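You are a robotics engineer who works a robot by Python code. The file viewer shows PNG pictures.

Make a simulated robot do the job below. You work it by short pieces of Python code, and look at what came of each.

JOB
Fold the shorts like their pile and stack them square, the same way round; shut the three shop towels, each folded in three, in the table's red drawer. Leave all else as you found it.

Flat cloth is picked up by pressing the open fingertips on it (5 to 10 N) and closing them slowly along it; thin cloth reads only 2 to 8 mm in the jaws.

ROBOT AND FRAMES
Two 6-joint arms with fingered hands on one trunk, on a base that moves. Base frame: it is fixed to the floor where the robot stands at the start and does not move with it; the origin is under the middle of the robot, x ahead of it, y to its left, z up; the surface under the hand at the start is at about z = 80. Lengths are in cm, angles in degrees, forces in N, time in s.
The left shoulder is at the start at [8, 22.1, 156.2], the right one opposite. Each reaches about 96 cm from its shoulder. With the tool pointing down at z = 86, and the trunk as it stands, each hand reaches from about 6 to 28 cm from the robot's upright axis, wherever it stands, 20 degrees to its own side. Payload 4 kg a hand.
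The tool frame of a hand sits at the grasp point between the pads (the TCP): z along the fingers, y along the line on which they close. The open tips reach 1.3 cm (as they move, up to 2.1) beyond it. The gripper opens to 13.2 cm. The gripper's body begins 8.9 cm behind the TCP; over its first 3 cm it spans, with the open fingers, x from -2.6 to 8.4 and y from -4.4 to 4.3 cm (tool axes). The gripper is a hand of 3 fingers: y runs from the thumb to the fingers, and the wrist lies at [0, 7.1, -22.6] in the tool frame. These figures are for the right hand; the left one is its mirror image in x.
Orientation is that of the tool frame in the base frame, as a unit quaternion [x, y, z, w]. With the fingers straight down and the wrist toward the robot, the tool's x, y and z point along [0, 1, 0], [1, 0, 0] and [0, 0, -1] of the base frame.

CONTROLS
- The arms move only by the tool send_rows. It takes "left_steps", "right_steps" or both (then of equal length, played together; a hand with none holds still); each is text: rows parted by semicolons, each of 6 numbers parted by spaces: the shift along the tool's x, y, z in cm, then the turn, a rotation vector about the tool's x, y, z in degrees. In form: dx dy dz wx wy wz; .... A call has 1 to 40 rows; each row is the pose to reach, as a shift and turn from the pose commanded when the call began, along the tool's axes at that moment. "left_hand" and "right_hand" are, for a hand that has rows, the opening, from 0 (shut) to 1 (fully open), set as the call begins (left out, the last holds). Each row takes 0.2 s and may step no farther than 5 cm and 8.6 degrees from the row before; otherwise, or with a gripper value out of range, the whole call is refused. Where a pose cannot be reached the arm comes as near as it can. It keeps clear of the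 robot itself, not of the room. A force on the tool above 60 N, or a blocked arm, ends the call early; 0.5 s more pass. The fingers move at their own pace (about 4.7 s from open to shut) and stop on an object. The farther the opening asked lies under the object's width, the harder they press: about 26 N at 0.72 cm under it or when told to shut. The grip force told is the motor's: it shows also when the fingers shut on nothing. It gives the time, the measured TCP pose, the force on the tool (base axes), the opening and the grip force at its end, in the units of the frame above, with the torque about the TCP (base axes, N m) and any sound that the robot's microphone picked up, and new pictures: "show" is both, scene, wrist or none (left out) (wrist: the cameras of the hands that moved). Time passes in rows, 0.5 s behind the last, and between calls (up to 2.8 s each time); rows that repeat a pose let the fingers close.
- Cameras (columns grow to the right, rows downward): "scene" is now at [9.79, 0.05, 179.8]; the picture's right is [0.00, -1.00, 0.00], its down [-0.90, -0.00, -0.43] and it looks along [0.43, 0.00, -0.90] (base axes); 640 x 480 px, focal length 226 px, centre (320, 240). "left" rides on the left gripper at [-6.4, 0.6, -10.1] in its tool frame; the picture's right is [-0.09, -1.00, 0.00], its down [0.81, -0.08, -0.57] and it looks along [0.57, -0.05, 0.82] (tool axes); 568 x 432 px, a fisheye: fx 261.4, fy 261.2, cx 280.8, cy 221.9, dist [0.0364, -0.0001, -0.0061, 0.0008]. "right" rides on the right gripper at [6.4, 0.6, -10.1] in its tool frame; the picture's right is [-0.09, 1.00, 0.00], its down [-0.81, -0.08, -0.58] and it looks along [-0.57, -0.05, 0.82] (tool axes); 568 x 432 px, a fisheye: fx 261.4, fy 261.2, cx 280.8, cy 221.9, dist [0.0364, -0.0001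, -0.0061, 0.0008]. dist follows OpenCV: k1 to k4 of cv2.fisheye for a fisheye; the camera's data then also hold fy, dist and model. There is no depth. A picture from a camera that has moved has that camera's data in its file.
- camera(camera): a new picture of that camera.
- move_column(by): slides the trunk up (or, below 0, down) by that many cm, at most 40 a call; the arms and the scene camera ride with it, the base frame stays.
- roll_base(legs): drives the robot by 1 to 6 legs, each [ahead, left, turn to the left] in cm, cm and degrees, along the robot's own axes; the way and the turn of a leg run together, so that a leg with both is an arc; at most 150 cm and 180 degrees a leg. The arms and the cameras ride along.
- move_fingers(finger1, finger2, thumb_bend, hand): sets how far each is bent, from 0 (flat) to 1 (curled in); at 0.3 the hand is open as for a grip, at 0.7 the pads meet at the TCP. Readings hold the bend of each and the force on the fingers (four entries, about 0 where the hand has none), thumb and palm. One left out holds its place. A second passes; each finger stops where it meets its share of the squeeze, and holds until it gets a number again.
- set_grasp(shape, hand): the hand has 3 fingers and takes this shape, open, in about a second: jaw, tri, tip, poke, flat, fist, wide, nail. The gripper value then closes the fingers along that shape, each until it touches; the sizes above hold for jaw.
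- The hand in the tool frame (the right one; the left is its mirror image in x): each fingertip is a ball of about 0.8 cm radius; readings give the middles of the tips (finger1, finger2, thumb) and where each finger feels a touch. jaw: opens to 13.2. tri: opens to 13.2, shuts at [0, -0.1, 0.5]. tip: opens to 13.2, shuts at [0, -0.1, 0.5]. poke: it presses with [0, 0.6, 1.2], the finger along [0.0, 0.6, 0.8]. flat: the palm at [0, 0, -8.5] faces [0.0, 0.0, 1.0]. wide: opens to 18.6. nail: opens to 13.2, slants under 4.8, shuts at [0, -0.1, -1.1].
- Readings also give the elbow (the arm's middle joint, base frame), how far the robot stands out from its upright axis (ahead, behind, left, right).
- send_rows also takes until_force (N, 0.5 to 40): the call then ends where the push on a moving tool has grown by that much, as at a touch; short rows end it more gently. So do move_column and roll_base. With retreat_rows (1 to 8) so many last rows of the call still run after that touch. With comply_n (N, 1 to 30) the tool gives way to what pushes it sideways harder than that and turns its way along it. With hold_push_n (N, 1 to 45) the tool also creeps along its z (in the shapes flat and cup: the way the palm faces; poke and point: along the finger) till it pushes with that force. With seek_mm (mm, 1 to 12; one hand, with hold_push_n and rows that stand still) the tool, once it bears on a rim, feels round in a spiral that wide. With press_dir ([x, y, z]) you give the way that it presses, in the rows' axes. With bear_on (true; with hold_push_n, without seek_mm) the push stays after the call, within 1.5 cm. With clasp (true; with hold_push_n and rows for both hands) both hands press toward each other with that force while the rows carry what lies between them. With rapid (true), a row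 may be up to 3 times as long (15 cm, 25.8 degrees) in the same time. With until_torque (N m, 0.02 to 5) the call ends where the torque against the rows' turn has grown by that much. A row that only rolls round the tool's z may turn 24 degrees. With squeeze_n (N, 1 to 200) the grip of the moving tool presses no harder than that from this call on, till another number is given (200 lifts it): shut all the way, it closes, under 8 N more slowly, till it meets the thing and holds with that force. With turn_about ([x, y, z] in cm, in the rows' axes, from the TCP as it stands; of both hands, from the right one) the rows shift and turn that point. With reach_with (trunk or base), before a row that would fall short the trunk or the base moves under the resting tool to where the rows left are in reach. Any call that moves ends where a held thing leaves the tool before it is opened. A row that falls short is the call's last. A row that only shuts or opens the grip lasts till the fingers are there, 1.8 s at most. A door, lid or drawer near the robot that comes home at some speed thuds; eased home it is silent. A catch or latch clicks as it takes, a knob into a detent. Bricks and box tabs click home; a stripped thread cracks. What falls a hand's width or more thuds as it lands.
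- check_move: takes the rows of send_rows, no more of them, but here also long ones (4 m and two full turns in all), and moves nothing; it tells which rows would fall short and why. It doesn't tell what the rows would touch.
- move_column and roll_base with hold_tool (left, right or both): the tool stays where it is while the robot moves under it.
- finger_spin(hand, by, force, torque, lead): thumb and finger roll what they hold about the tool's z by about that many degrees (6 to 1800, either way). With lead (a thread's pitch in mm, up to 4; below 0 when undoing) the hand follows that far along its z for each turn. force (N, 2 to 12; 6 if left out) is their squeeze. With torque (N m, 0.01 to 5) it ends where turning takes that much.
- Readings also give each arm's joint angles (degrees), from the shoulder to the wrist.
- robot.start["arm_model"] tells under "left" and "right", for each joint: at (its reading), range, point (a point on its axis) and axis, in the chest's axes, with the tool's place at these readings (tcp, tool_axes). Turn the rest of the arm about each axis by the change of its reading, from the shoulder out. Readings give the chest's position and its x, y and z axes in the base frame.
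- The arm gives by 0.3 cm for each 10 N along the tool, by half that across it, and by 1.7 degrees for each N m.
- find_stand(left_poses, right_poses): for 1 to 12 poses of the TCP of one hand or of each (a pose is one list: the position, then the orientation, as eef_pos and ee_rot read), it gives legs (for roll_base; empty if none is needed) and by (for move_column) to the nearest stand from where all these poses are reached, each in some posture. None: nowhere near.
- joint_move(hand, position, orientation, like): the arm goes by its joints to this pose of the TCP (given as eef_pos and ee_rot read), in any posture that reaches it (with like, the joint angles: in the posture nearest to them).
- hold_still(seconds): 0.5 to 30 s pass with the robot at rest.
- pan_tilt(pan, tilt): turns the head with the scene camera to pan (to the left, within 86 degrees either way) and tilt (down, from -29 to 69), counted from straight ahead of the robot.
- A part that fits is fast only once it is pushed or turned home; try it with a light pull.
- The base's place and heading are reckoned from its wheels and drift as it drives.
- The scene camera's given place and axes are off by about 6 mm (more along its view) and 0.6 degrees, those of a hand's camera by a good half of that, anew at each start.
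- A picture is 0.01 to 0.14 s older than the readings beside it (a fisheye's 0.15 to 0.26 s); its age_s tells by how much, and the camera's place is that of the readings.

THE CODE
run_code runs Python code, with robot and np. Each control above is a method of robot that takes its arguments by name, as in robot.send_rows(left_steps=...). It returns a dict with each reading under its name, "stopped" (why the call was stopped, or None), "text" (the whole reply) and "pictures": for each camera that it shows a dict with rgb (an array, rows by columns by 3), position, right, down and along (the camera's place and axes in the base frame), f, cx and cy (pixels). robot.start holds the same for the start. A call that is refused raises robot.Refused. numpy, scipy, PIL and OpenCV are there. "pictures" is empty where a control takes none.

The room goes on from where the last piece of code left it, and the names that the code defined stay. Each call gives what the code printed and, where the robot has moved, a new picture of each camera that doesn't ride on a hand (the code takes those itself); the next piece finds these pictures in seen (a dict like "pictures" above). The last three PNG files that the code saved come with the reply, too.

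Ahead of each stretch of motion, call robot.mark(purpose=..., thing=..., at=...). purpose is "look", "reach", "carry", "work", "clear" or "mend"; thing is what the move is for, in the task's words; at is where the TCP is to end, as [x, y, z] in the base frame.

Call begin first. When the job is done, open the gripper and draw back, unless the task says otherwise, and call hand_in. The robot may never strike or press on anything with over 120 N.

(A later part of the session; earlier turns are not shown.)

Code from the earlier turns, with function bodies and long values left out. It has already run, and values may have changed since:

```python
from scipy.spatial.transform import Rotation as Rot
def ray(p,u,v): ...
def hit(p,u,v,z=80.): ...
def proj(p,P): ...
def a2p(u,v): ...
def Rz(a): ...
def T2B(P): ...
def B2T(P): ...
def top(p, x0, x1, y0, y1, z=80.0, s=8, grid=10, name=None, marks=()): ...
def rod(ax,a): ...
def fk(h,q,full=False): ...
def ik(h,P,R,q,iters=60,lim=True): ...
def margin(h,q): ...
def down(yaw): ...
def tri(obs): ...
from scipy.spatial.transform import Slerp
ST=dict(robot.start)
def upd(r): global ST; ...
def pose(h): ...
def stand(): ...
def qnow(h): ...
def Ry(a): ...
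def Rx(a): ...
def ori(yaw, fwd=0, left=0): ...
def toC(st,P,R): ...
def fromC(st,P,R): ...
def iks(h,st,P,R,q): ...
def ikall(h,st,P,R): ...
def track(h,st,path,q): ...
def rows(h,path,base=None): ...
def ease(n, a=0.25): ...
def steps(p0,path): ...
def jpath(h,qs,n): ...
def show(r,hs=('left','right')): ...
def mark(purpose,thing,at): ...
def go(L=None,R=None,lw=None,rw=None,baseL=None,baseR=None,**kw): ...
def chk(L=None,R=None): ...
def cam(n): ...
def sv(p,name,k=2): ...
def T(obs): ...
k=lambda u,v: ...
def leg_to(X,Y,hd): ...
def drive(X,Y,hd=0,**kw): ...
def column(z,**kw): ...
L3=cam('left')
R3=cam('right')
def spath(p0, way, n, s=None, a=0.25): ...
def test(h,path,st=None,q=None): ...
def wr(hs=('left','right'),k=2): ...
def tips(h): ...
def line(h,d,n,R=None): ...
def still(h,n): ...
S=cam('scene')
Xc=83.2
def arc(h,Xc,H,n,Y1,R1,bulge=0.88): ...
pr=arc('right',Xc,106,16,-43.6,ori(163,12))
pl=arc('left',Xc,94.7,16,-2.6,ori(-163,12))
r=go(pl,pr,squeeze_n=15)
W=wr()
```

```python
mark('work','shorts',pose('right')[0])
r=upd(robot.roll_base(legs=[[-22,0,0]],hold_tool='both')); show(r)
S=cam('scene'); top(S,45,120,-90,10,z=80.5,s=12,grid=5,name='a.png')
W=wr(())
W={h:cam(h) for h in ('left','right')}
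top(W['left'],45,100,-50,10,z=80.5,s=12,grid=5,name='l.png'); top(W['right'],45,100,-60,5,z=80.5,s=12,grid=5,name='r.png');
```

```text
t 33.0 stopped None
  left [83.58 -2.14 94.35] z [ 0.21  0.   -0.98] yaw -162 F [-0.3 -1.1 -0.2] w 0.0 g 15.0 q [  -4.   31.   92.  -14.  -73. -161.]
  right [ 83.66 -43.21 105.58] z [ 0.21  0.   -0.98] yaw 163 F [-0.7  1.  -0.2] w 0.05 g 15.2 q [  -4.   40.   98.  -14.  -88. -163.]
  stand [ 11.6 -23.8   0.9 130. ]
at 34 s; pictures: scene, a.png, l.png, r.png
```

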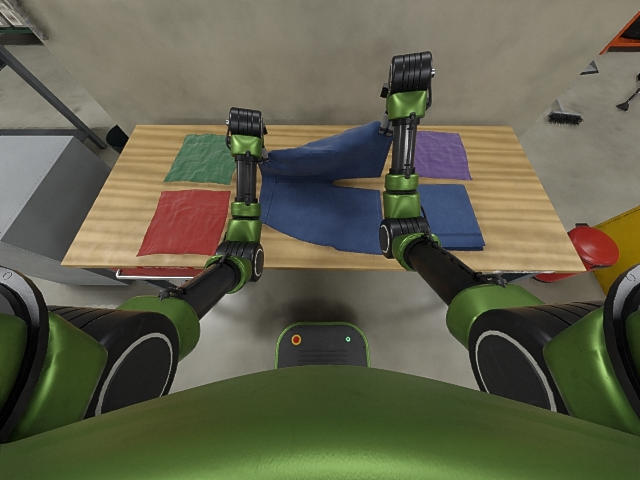

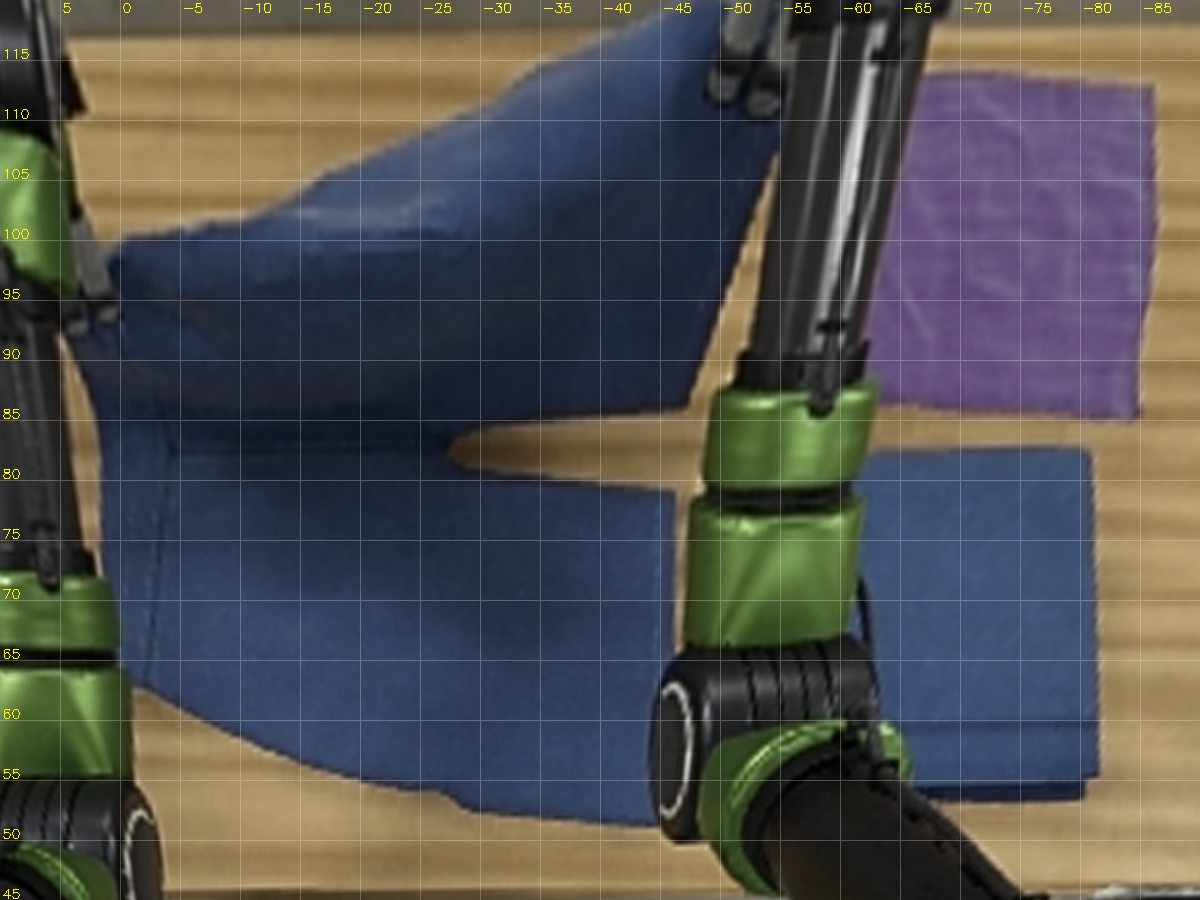

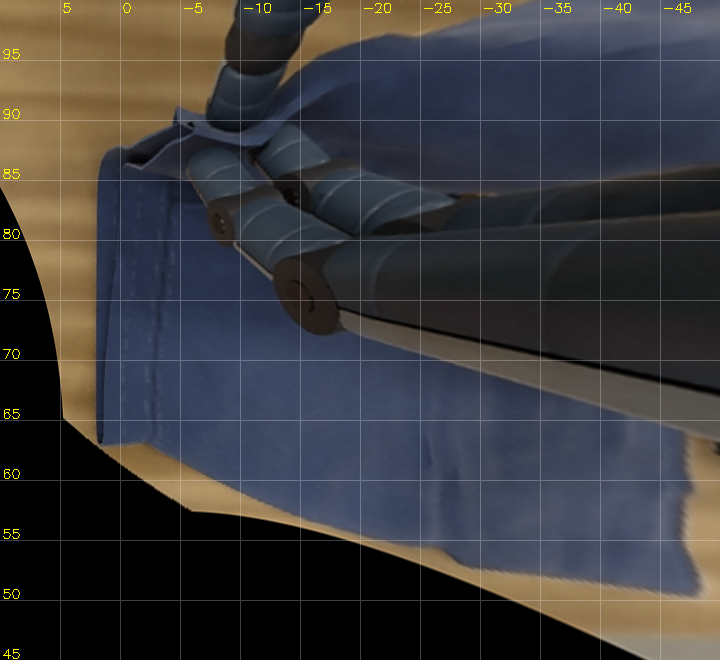

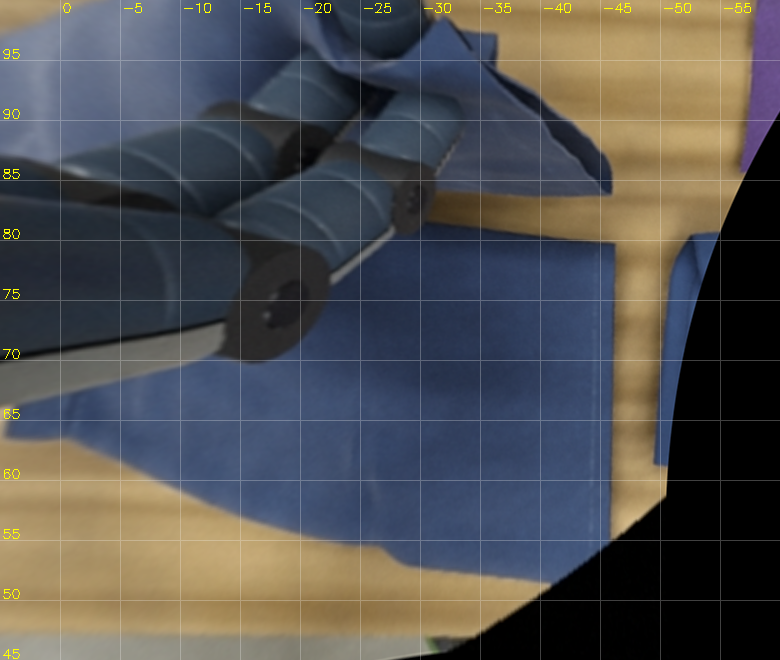

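```python
def lay(h,end,R1,n,b=1.0):
    P,R=pose(h); end=np.array(end,float); d=end-P
    nrm=np.array([d[2],0,-d[0]]); nrm/=np.linalg.norm(nrm); nrm*=np.sign(nrm[2])
    Rm=Slerp([0,1],Rot.from_matrix([R,R1]))
    return spath((P,R),[(P+d*0.5+nrm*b,Rm(0.5).as_matrix()),(end,R1)],n,s=[0,0.5,1])
pr=lay('right',[57.2,-42.9,84.4],ori(166,45),16,2.0); pl=lay('left',[68.7,-1.6,84.2],ori(-166,45),16,1.2)
test('right',pr); test('left',pl); chk(pl,pr)
```

```text
right err 0.02 margin 9 |j5|min 26 dq 11 end [ -14.  -33.  127.  -67.  -26. -103.] steps [2.9 2.8]
left err 0.02 margin 12 |j5|min 20 dq 6 end [  -4.  -14.  114.  -38.  -20. -133.] steps [1.5 2.8]
every row is in reach
at 34 s; pictures: scene
```

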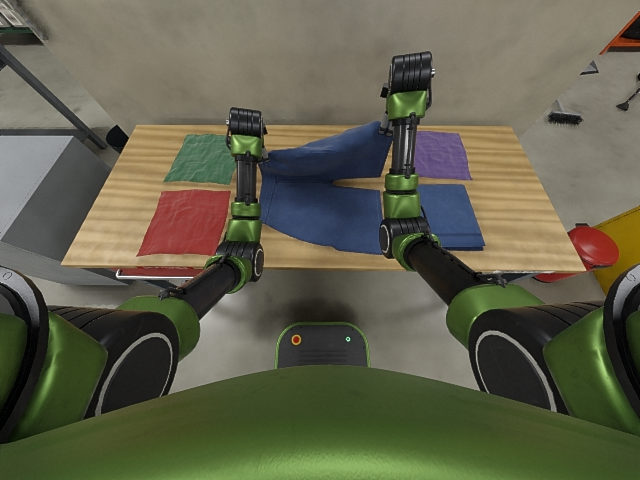

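```python
mark('work','shorts',pr[-1][0])
r=go(pl,pr)
W=wr(); S=cam('scene'); top(S,45,100,-70,10,z=81,s=14,grid=5,name='a.png');
```

```text
t 37.3 stopped None
  left [68.65 -1.7  84.24] z [ 0.71 -0.   -0.71] yaw -160 F [ 0.5 -1.7 -3. ] w 0.0 g 14.8 q [  -4.  -14.  114.  -38.  -21. -132.]
  right [ 57.14 -42.92  84.48] z [ 0.7   0.   -0.71] yaw 161 F [0.3 0.3 2.6] w 0.03 g 15.0 q [ -14.  -32.  128.  -65.  -26. -105.]
  stand [ 11.2 -23.8   0.9 130. ]
at 38 s; pictures: scene, l.png, r.png, a.png
```

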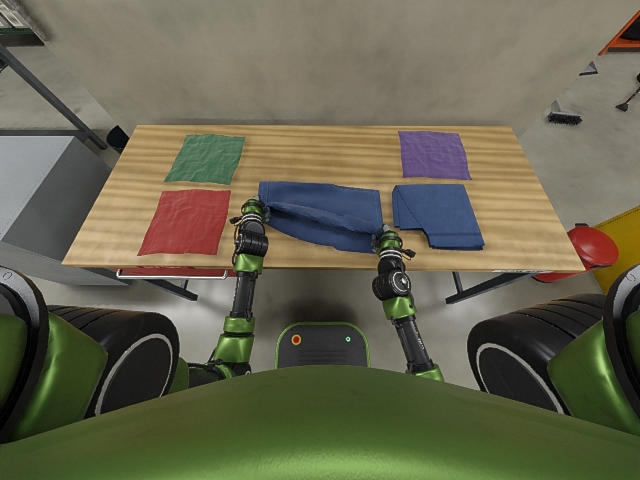

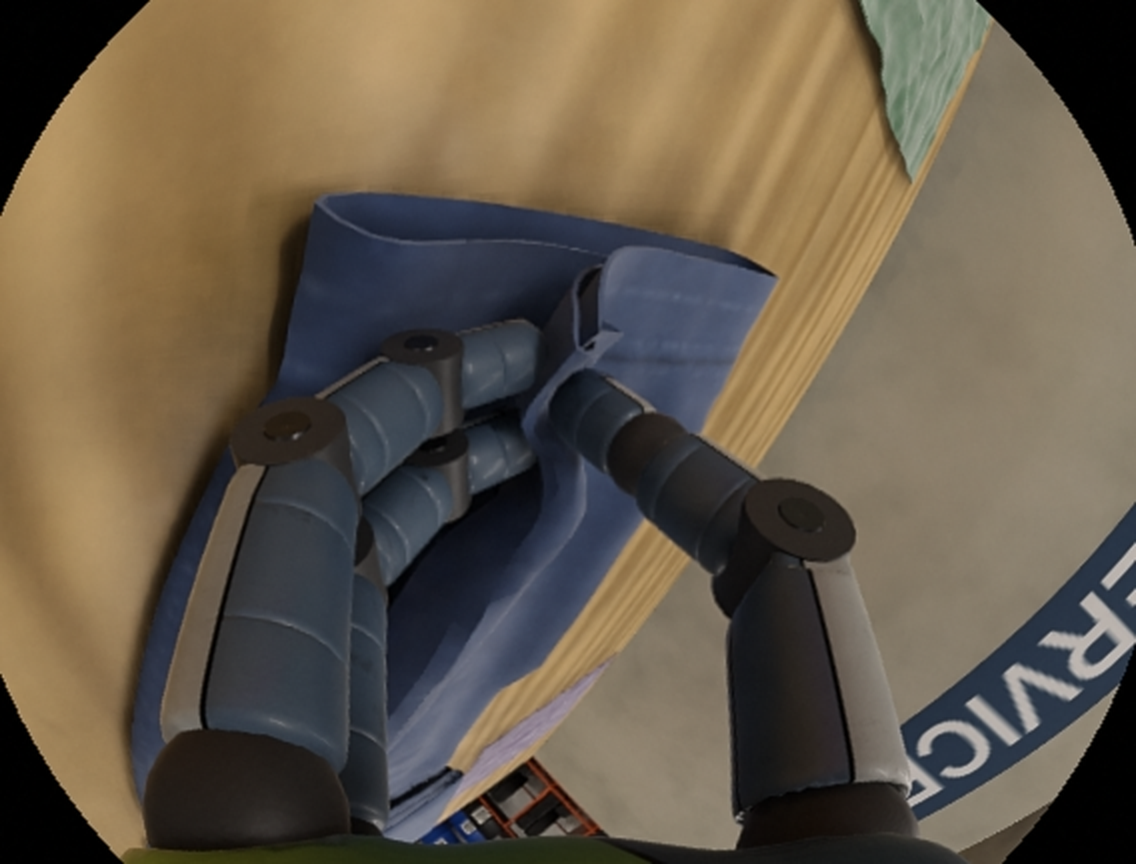

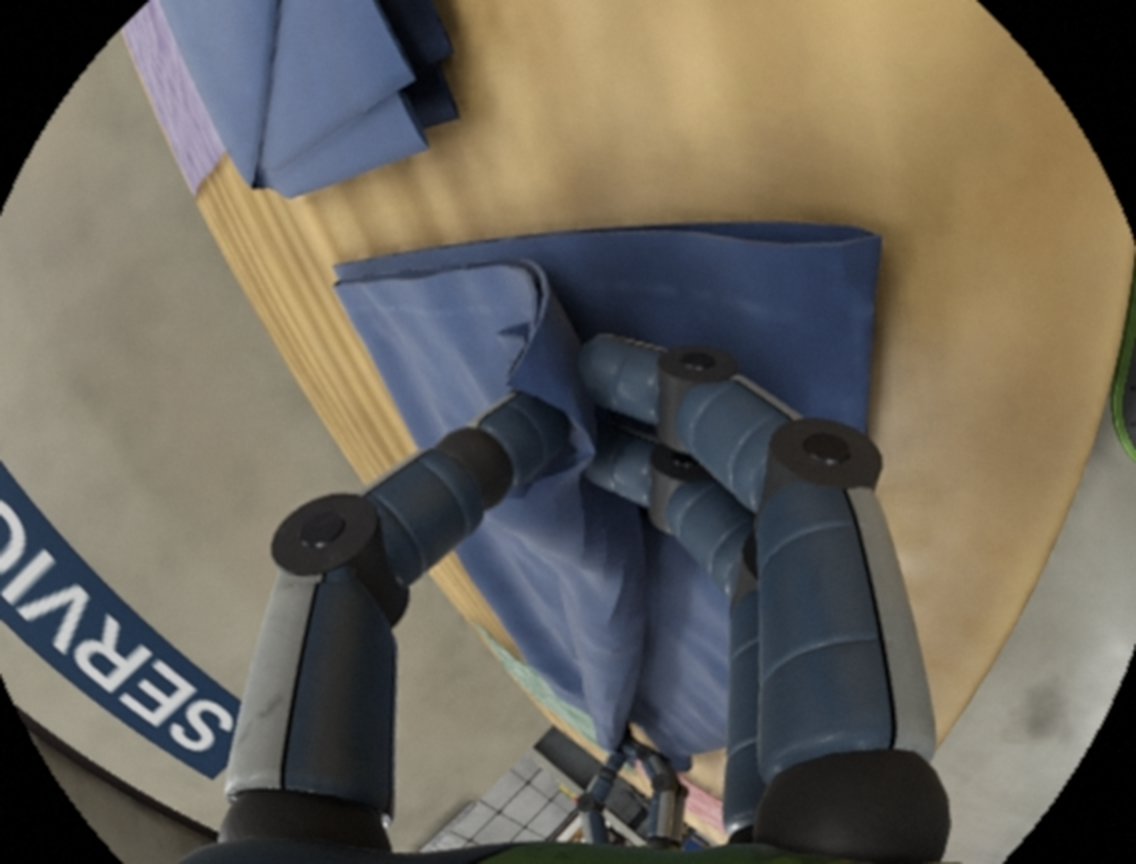

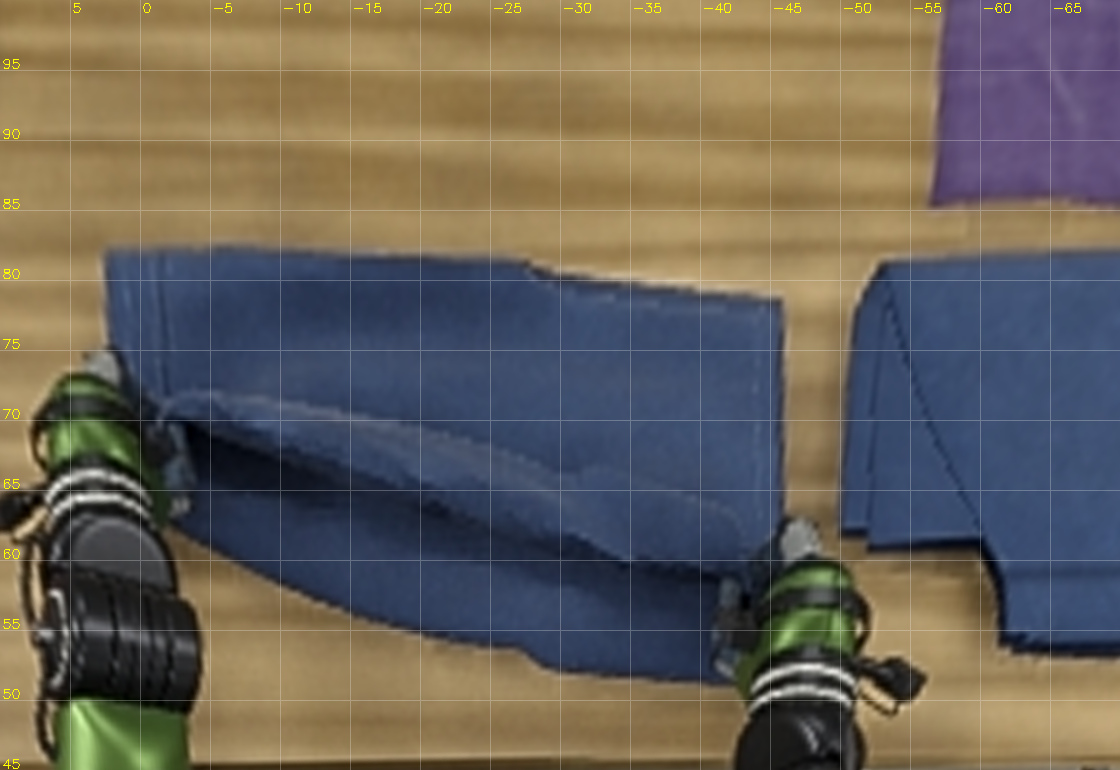

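```python
mark('clear','shorts',pose('right')[0]+[-1.2,0,0])
pl=line('left',[-1.2,0,0],5); pr=line('right',[-1.2,0,0],5)
r=go(pl,pr,3.0,3.0)
W=wr(); S=cam('scene'); top(S,45,100,-70,10,z=81,s=14,grid=5,name='a.png');
```

```text
t 39.0 stopped None
  left [67.46 -1.65 84.28] z [ 0.71 -0.   -0.71] yaw -160 F [ 1.  -0.1 -3.2] w 3.1 g 0.0 q [  -5.  -16.  116.  -39.  -21. -132.]
  right [ 55.97 -42.95  84.43] z [ 0.7   0.   -0.71] yaw 161 F [-0.7 -0.5  2.6] w 3.1 g 0.0 q [ -15.  -34.  128.  -68.  -26. -102.]
  stand [ 11.2 -23.8   0.9 130. ]
at 40 s; pictures: scene, l.png, r.png, a.png
```

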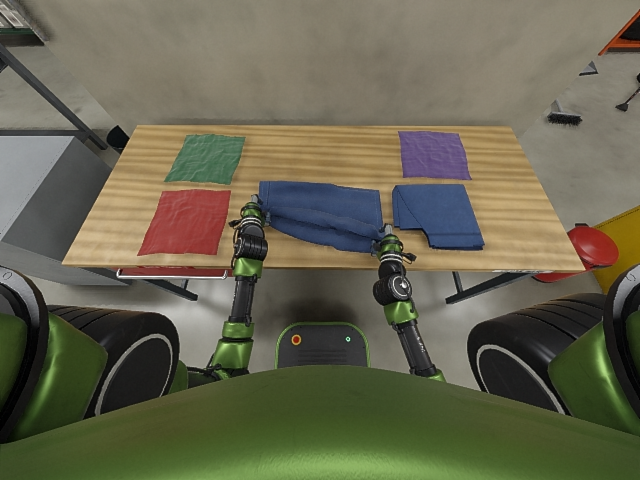

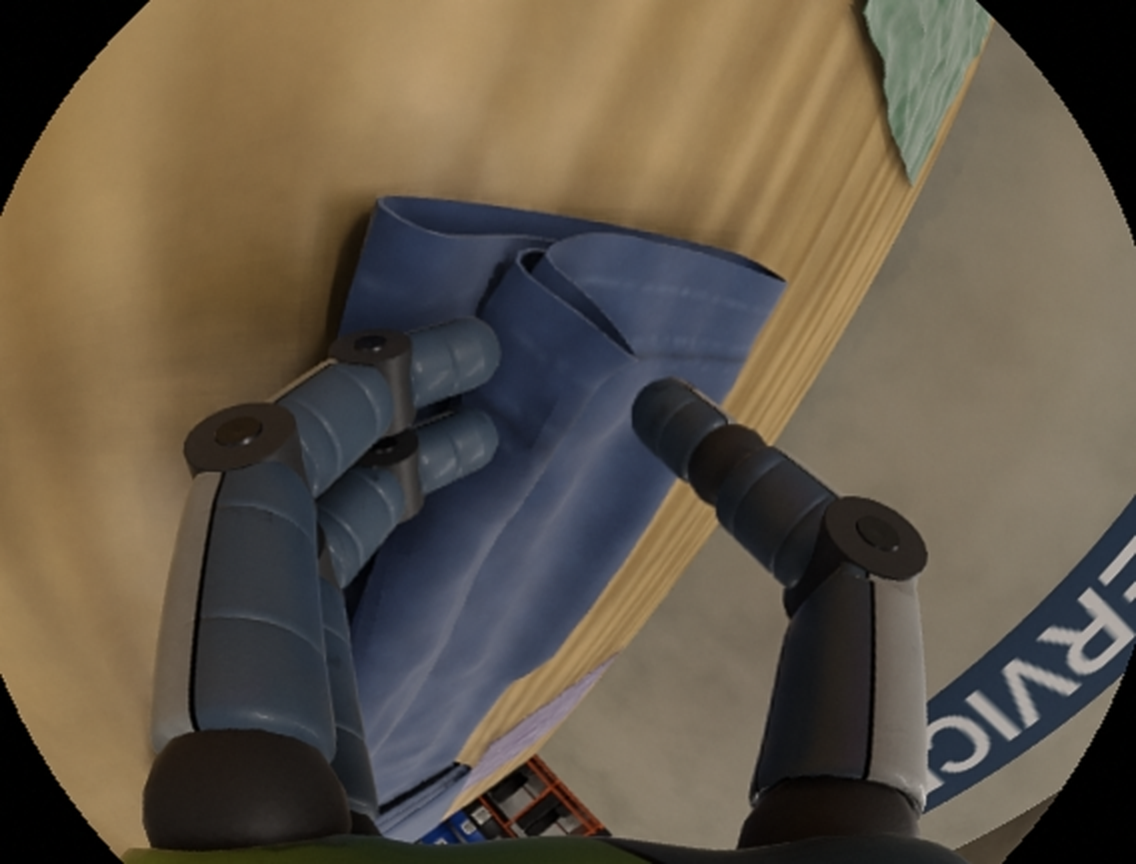

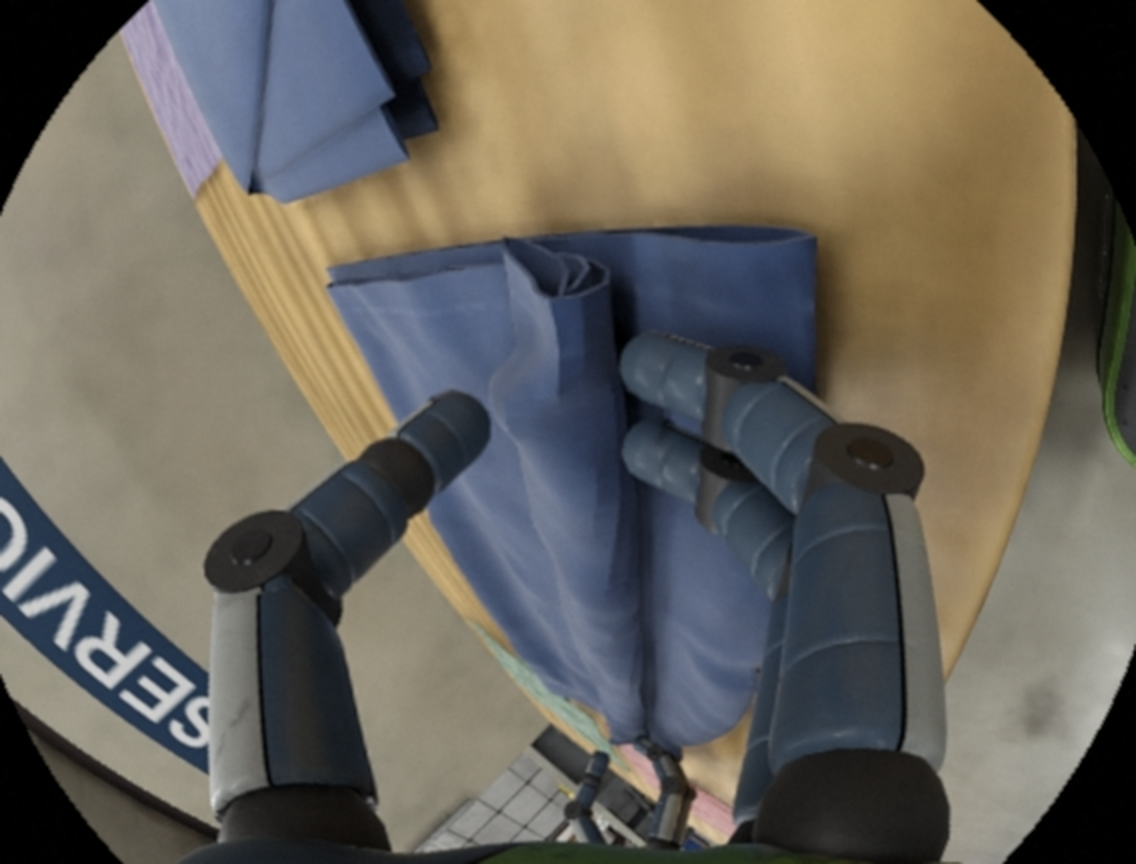

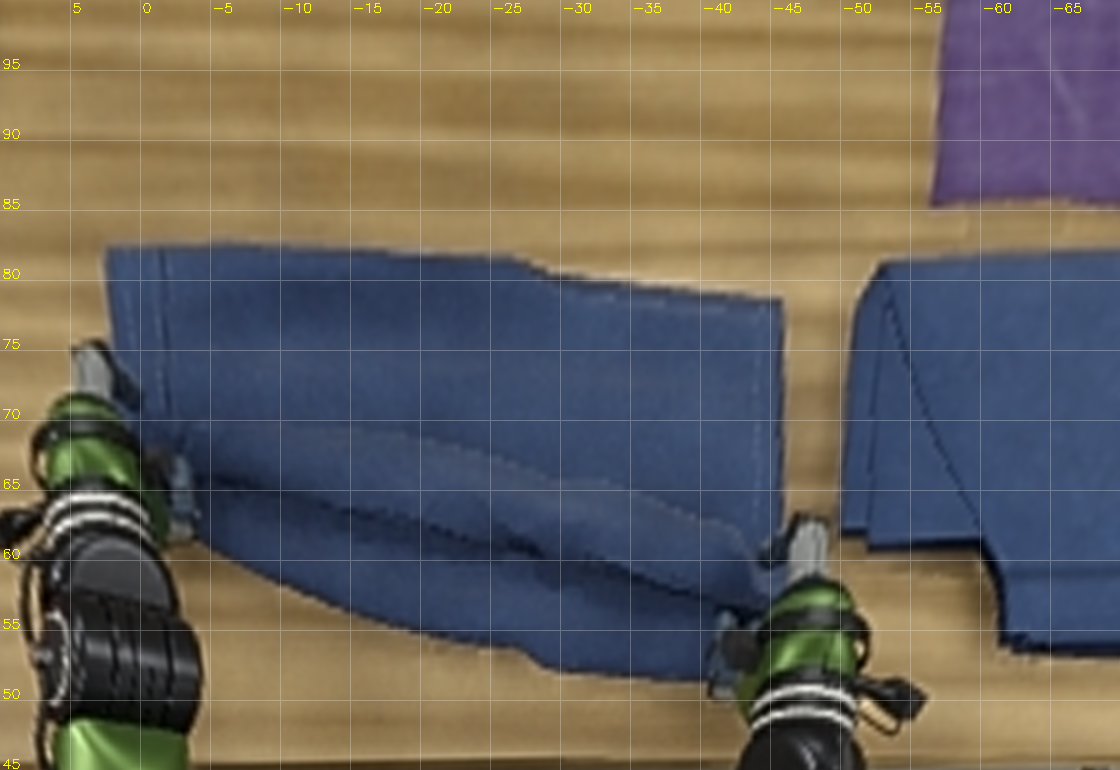

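```python
def tipz(R,w,h):
    s=1 if h=='right' else -1
    t=np.array([[1.2*s,w/2+0.8,0.5],[-1.2*s,w/2+0.8,0.5],[0,-w/2-0.85,0.42]])@R.T
    return t
RR=ori(98,20,1.7); RL=ori(-98,20,-1.7)
print(tipz(RR,12,'right').round(2),tipz(RL,12,'left').round(2))
zR=81.35+0.8-tipz(RR,12,'right')[:,2].min(); print(zR)
PL,_=pose('left'); PR,_=pose('right')
pl=spath(pose('left'),[(PL+[0.5,-0.5,3],ori(-152,40)),(np.array([73,-8,87.5]),ori(-105,22)),(np.array([74.5,-9,zR+0.8]),RL)],16,s=[0,0.2,0.75,1])
pr=spath(pose('right'),[(PR+[0.5,0.5,3],ori(152,40)),(np.array([67,-37,87.5]),ori(105,22)),(np.array([70.5,-36,zR+0.8]),RR)],16,s=[0,0.2,0.75,1])
pl2=spath(pl[-1],[(np.array([72.5,-9,zR]),RL),(np.array([56.5,-9,zR]),RL)],14)
pr2=spath(pr[-1],[(np.array([68.5,-36,zR]),RR),(np.array([50.5,-36,zR]),RR)],14)
test('left',pl+pl2); test('right',pr+pr2); chk(pl+pl2,pr+pr2)
```

```text
[[-1.83  6.6  -1.  ]
 [ 0.4   6.91 -0.18]
 [ 1.04 -6.78 -0.27]] [[-1.83 -6.6  -1.  ]
 [ 0.4  -6.91 -0.18]
 [ 1.04  6.78 -0.27]]
83.15461539972013
left err 0.02 margin 9 |j5|min 22 dq 9 end [ -26.   -6.  122.  -47. -106.  -83.] steps [1.8 7.6]
right err 0.02 margin 3 |j5|min 28 dq 10 end [ -35.  -13.  129.  -49. -112.  -76.] steps [2.3 7.6]
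every row is in reach
at 40 s; pictures: scene
```

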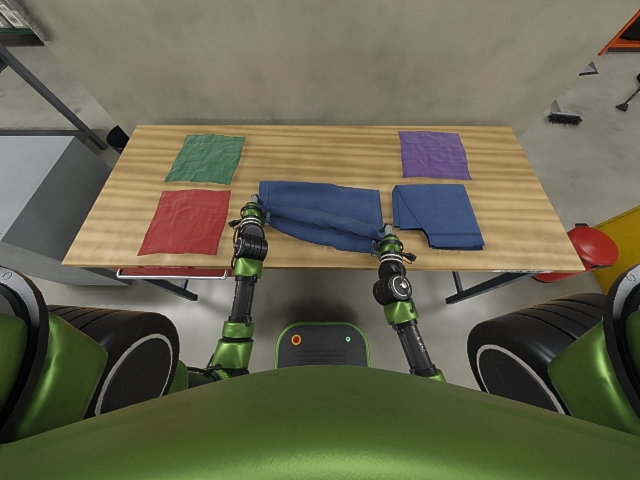

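```python
RR=ori(98,20,4.8); RL=ori(-98,20,-4.8)
print(tipz(RR,12,'right').round(2))
zR=81.35+0.8-tipz(RR,12,'right')[:,2].min(); print(zR)
pl=spath(pose('left'),[(PL+[0.5,-0.5,3],ori(-152,40)),(np.array([73,-8,87.5]),ori(-105,22,-3)),(np.array([75,-9,zR+0.8]),RL)],17,s=[0,0.2,0.75,1])
pr=spath(pose('right'),[(PR+[0.5,0.5,3],ori(152,40)),(np.array([67,-37,87.5]),ori(105,22,3)),(np.array([71,-36,zR+0.8]),RR)],17,s=[0,0.2,0.75,1])
test('left',pl); test('right',pr)
mark('mend','shorts',pr[-1][0])
r=go(pl,pr,12,12)
print(tips('left'),tips('right'))
W=wr(); S=cam('scene'); top(S,45,100,-70,10,z=81,s=14,grid=5,name='a.png');
```

```text
[[-1.83  6.64 -0.65]
 [ 0.4   6.91  0.19]
 [ 1.04 -6.75 -0.64]]
82.79625094472502
left err 0.02 margin 19 |j5|min 22 dq 9 end [-16.  20.  92. -40. -95. -85.] steps [1.4 7.4]
right err 0.02 margin 13 |j5|min 28 dq 10 end [ -18.   14.  100.  -42. -100.  -83.] steps [2.1 7.4]
t 43.4 stopped None
  left [75.   -8.99 83.59] z [ 0.34 -0.08 -0.94] yaw -98 F [-0.1 -0.8 -0.7] w 11.98 g 0.0 q [-16.  19.  93. -41. -96. -85.]
  right [ 70.97 -35.95  83.61] z [ 0.35  0.07 -0.93] yaw 98 F [-0.8 -0.1  1.7] w 11.94 g 0.0 q [ -19.   13.  101.  -43. -100.  -83.]
  stand [ 11.4 -23.8   0.9 130. ]
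[[ 73.17 -15.62  82.88]
 [ 75.4  -15.92  83.77]
 [ 76.18  -2.17  82.97]] [[ 69.12 -29.44  82.92]
 [ 71.37 -29.14  83.76]
 [ 72.1  -42.84  83.01]]
at 43 s; pictures: scene, l.png, r.png, a.png
```

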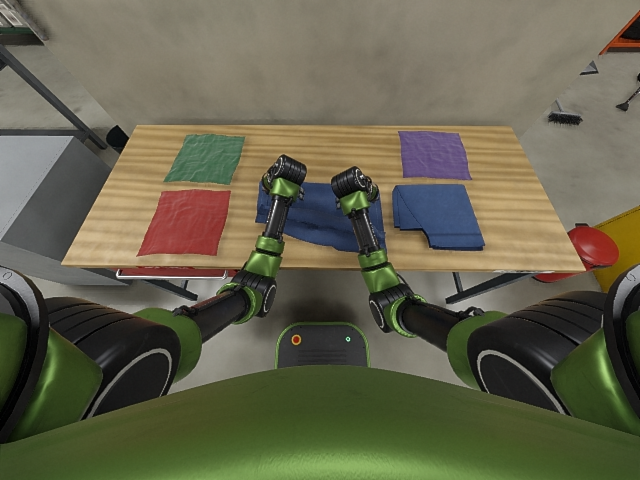

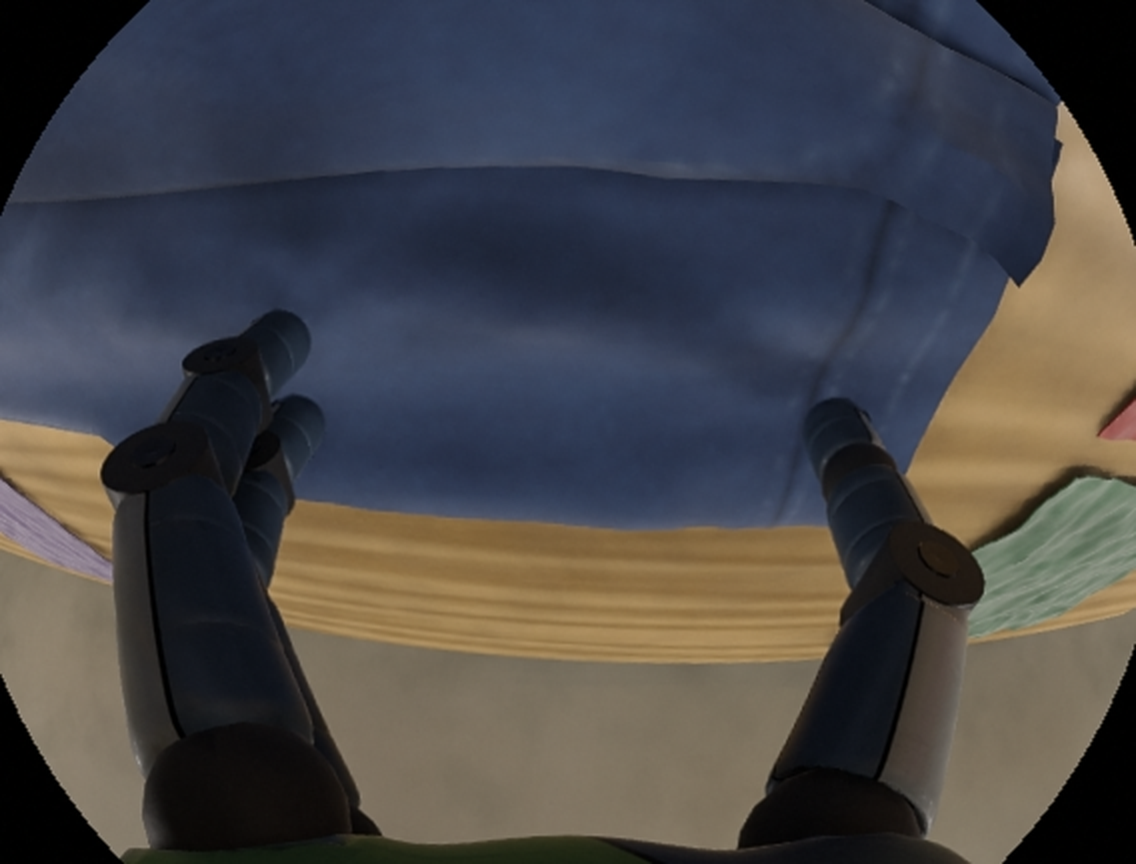

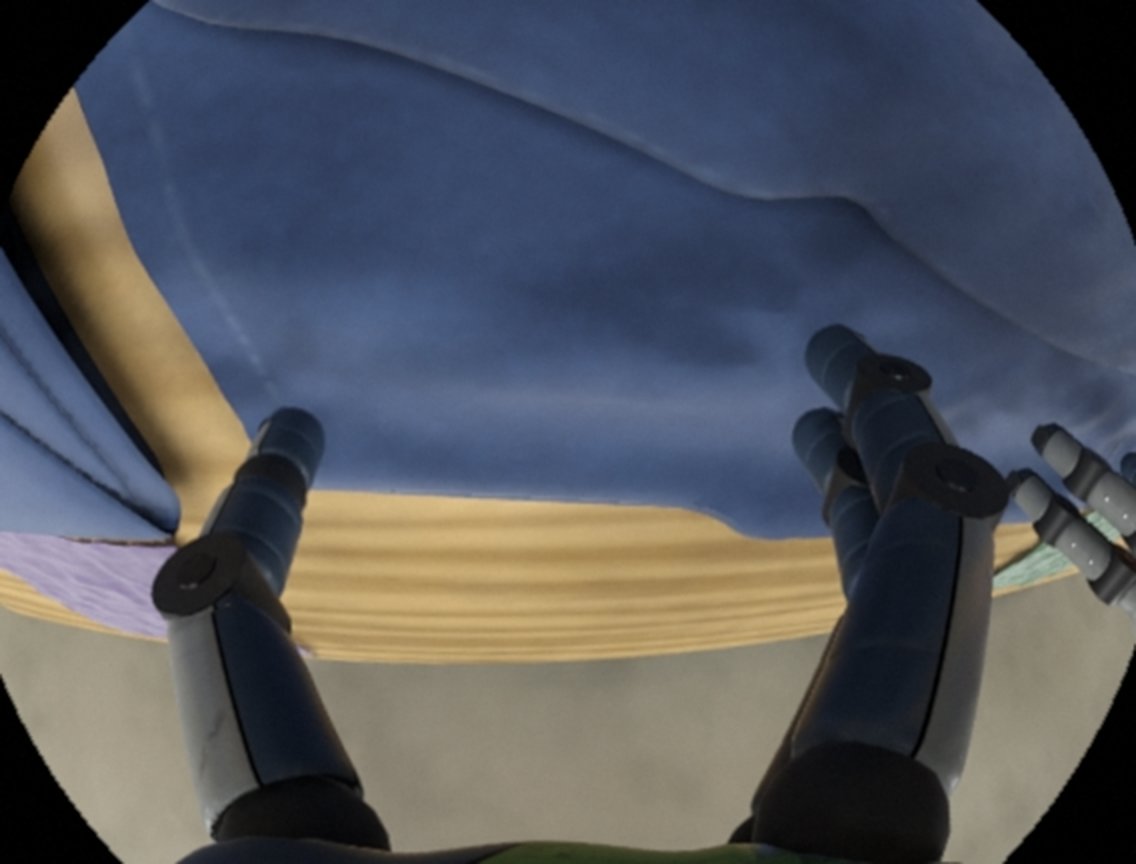

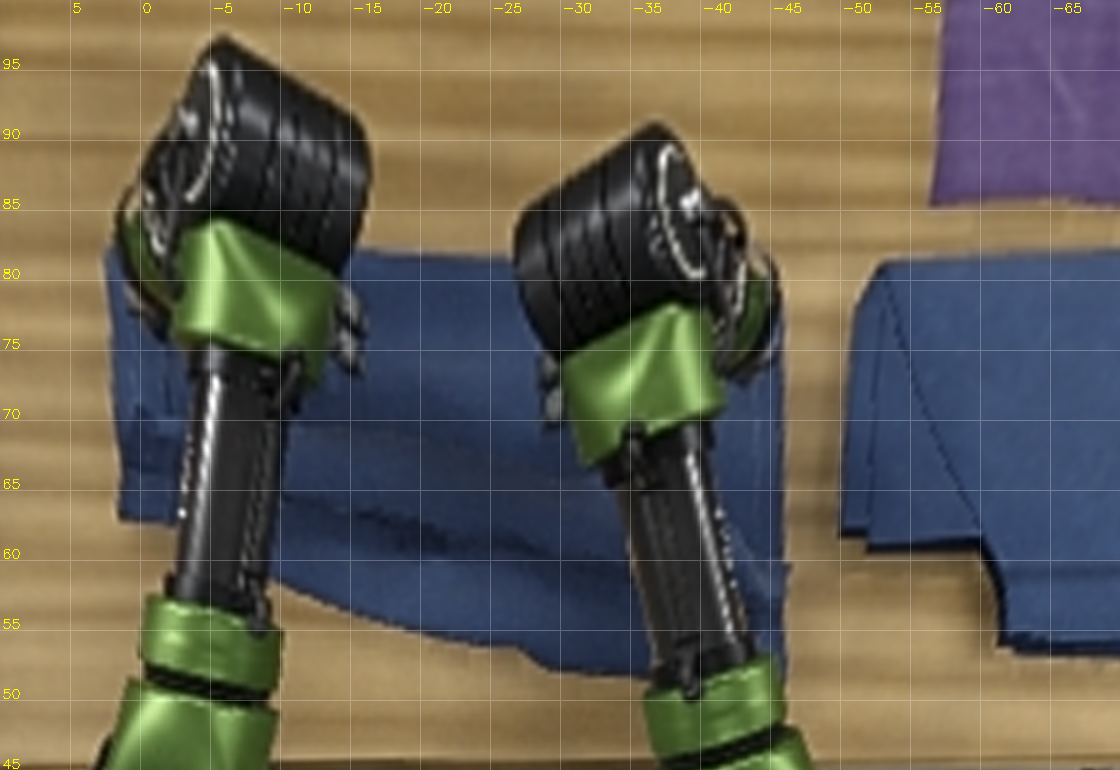

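```python
LOG=[]
def look(box=(45,100,-70,10),z=81,s=14,hs=('left','right')):
    global W,S
    W=wr(hs); S=cam('scene'); top(S,*box,z=z,s=s,grid=5,name='a.png'); LOG.append((S,W)); print('LOG',len(LOG)-1)
zs=82.6
pl=spath(pose('left'),[(np.array([73,-9,zs]),RL),(np.array([65,-9,zs]),RL)],9)
pr=spath(pose('right'),[(np.array([68.5,-36,zs]),RR),(np.array([59.5,-36,zs]),RR)],9)
mark('mend','shorts',[51,-36,zs])
r=go(pl,pr); look()
```

```text
t 45.7 stopped None
  left [64.96 -8.99 82.56] z [ 0.34 -0.08 -0.94] yaw -97 F [ 0.5 -0.6 -0.3] w 11.98 g 0.1 q [ -20.    5.  110.  -42. -101.  -84.]
  right [ 59.54 -36.    82.72] z [ 0.33  0.08 -0.94] yaw 98 F [ 0.1 -0.2  1.3] w 11.94 g 0.2 q [ -24.   -2.  118.  -44. -106.  -81.]
  stand [ 11.3 -23.8   0.9 130. ]
LOG 0
at 46 s; pictures: scene, l.png, r.png, a.png
```

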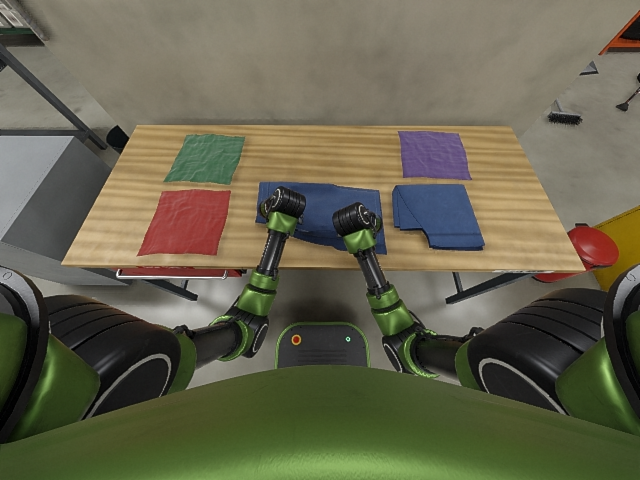

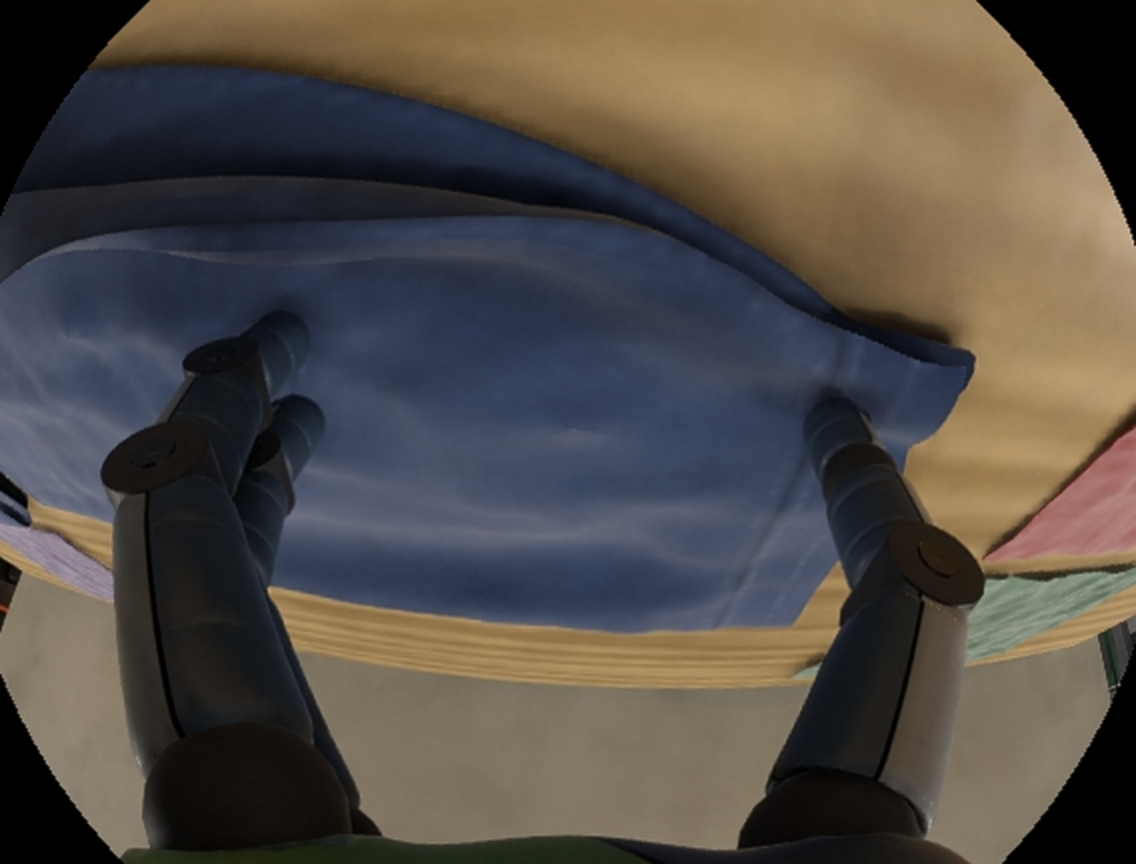

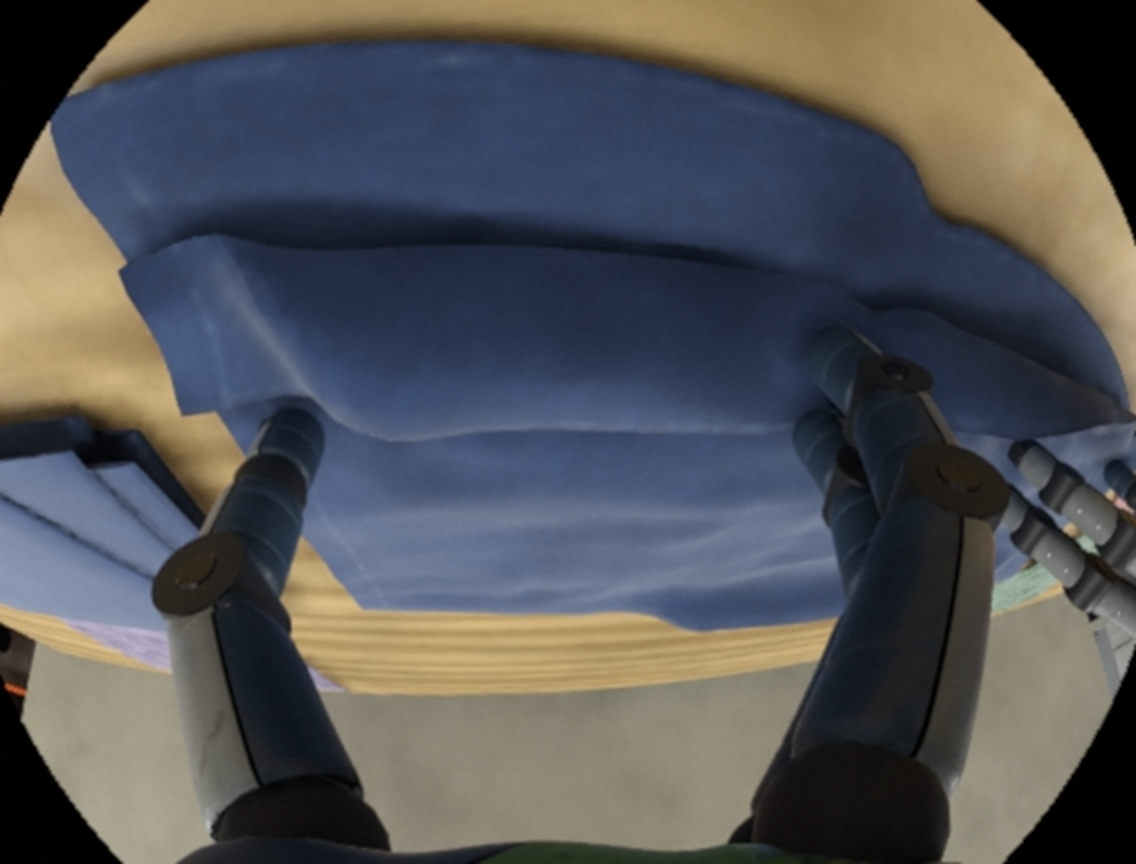

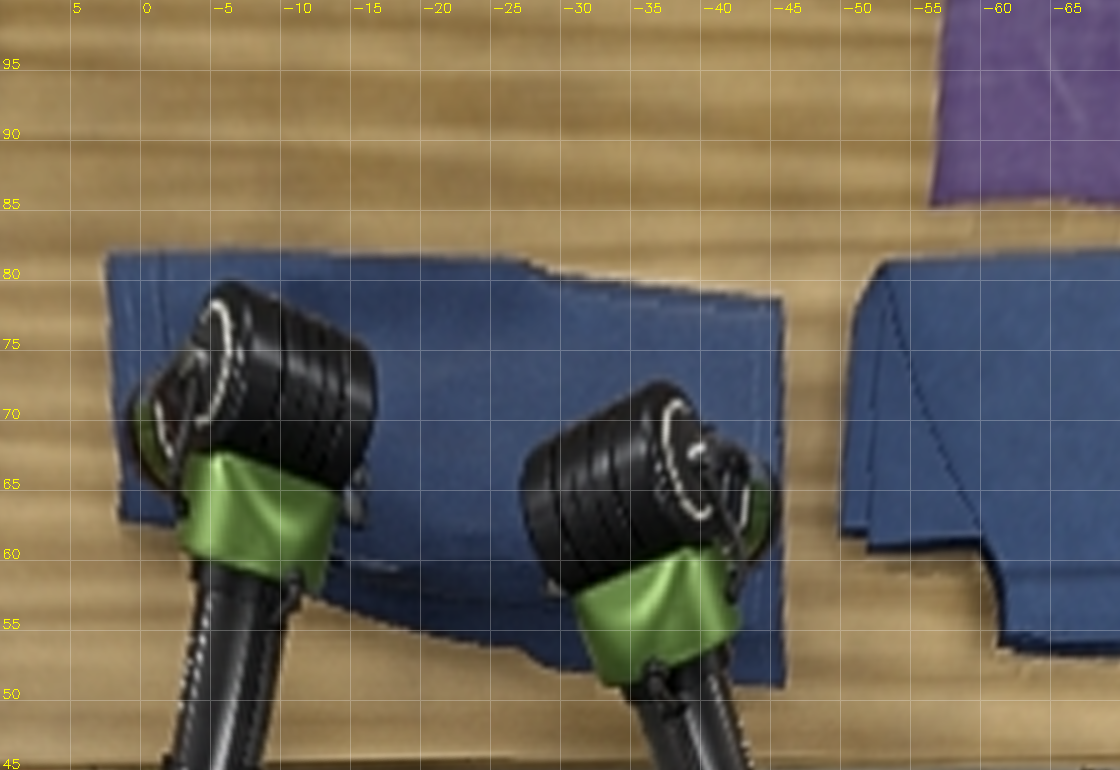

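```python
pl=spath(pose('left'),[(np.array([59.5,-9,zs]),RL),(np.array([56.5,-8.5,zs+1.5]),RL),(np.array([55,-4,91]),ori(-120,25))],14,s=[0,0.45,0.65,1])
pr=spath(pose('right'),[(np.array([52,-36,zs]),RR),(np.array([50,-36.5,zs+1.5]),ori(100,23,4)),(np.array([51,-44,92]),ori(100,42,0))],14,s=[0,0.5,0.65,1])
test('left',pl); test('right',pr)
r=go(pl,pr); look()
```

```text
left err 0.02 margin 8 |j5|min 91 dq 6 end [ -21.  -13.  139.  -47.  -91. -108.] steps [2.3 6.7]
right err 0.01 margin 1 |j5|min 93 dq 4 end [-28. -28. 146. -58. -93. -72.] steps [3.  5.3]
t 49.1 stopped None
  left [55.01 -3.97 91.03] z [ 0.42 -0.   -0.91] yaw -118 F [ 0.4 -0.6 -1.6] w 11.98 g 0.0 q [ -21.  -13.  140.  -47.  -91. -109.]
  right [ 50.88 -44.02  91.95] z [ 0.67  0.   -0.74] yaw 98 F [-0.5 -0.3  1.7] w 11.95 g 0.1 q [-29. -28. 146. -58. -93. -72.]
  stand [ 11.2 -23.8   0.9 130. ]
LOG 1
at 49 s; pictures: scene, l.png, r.png, a.png
```

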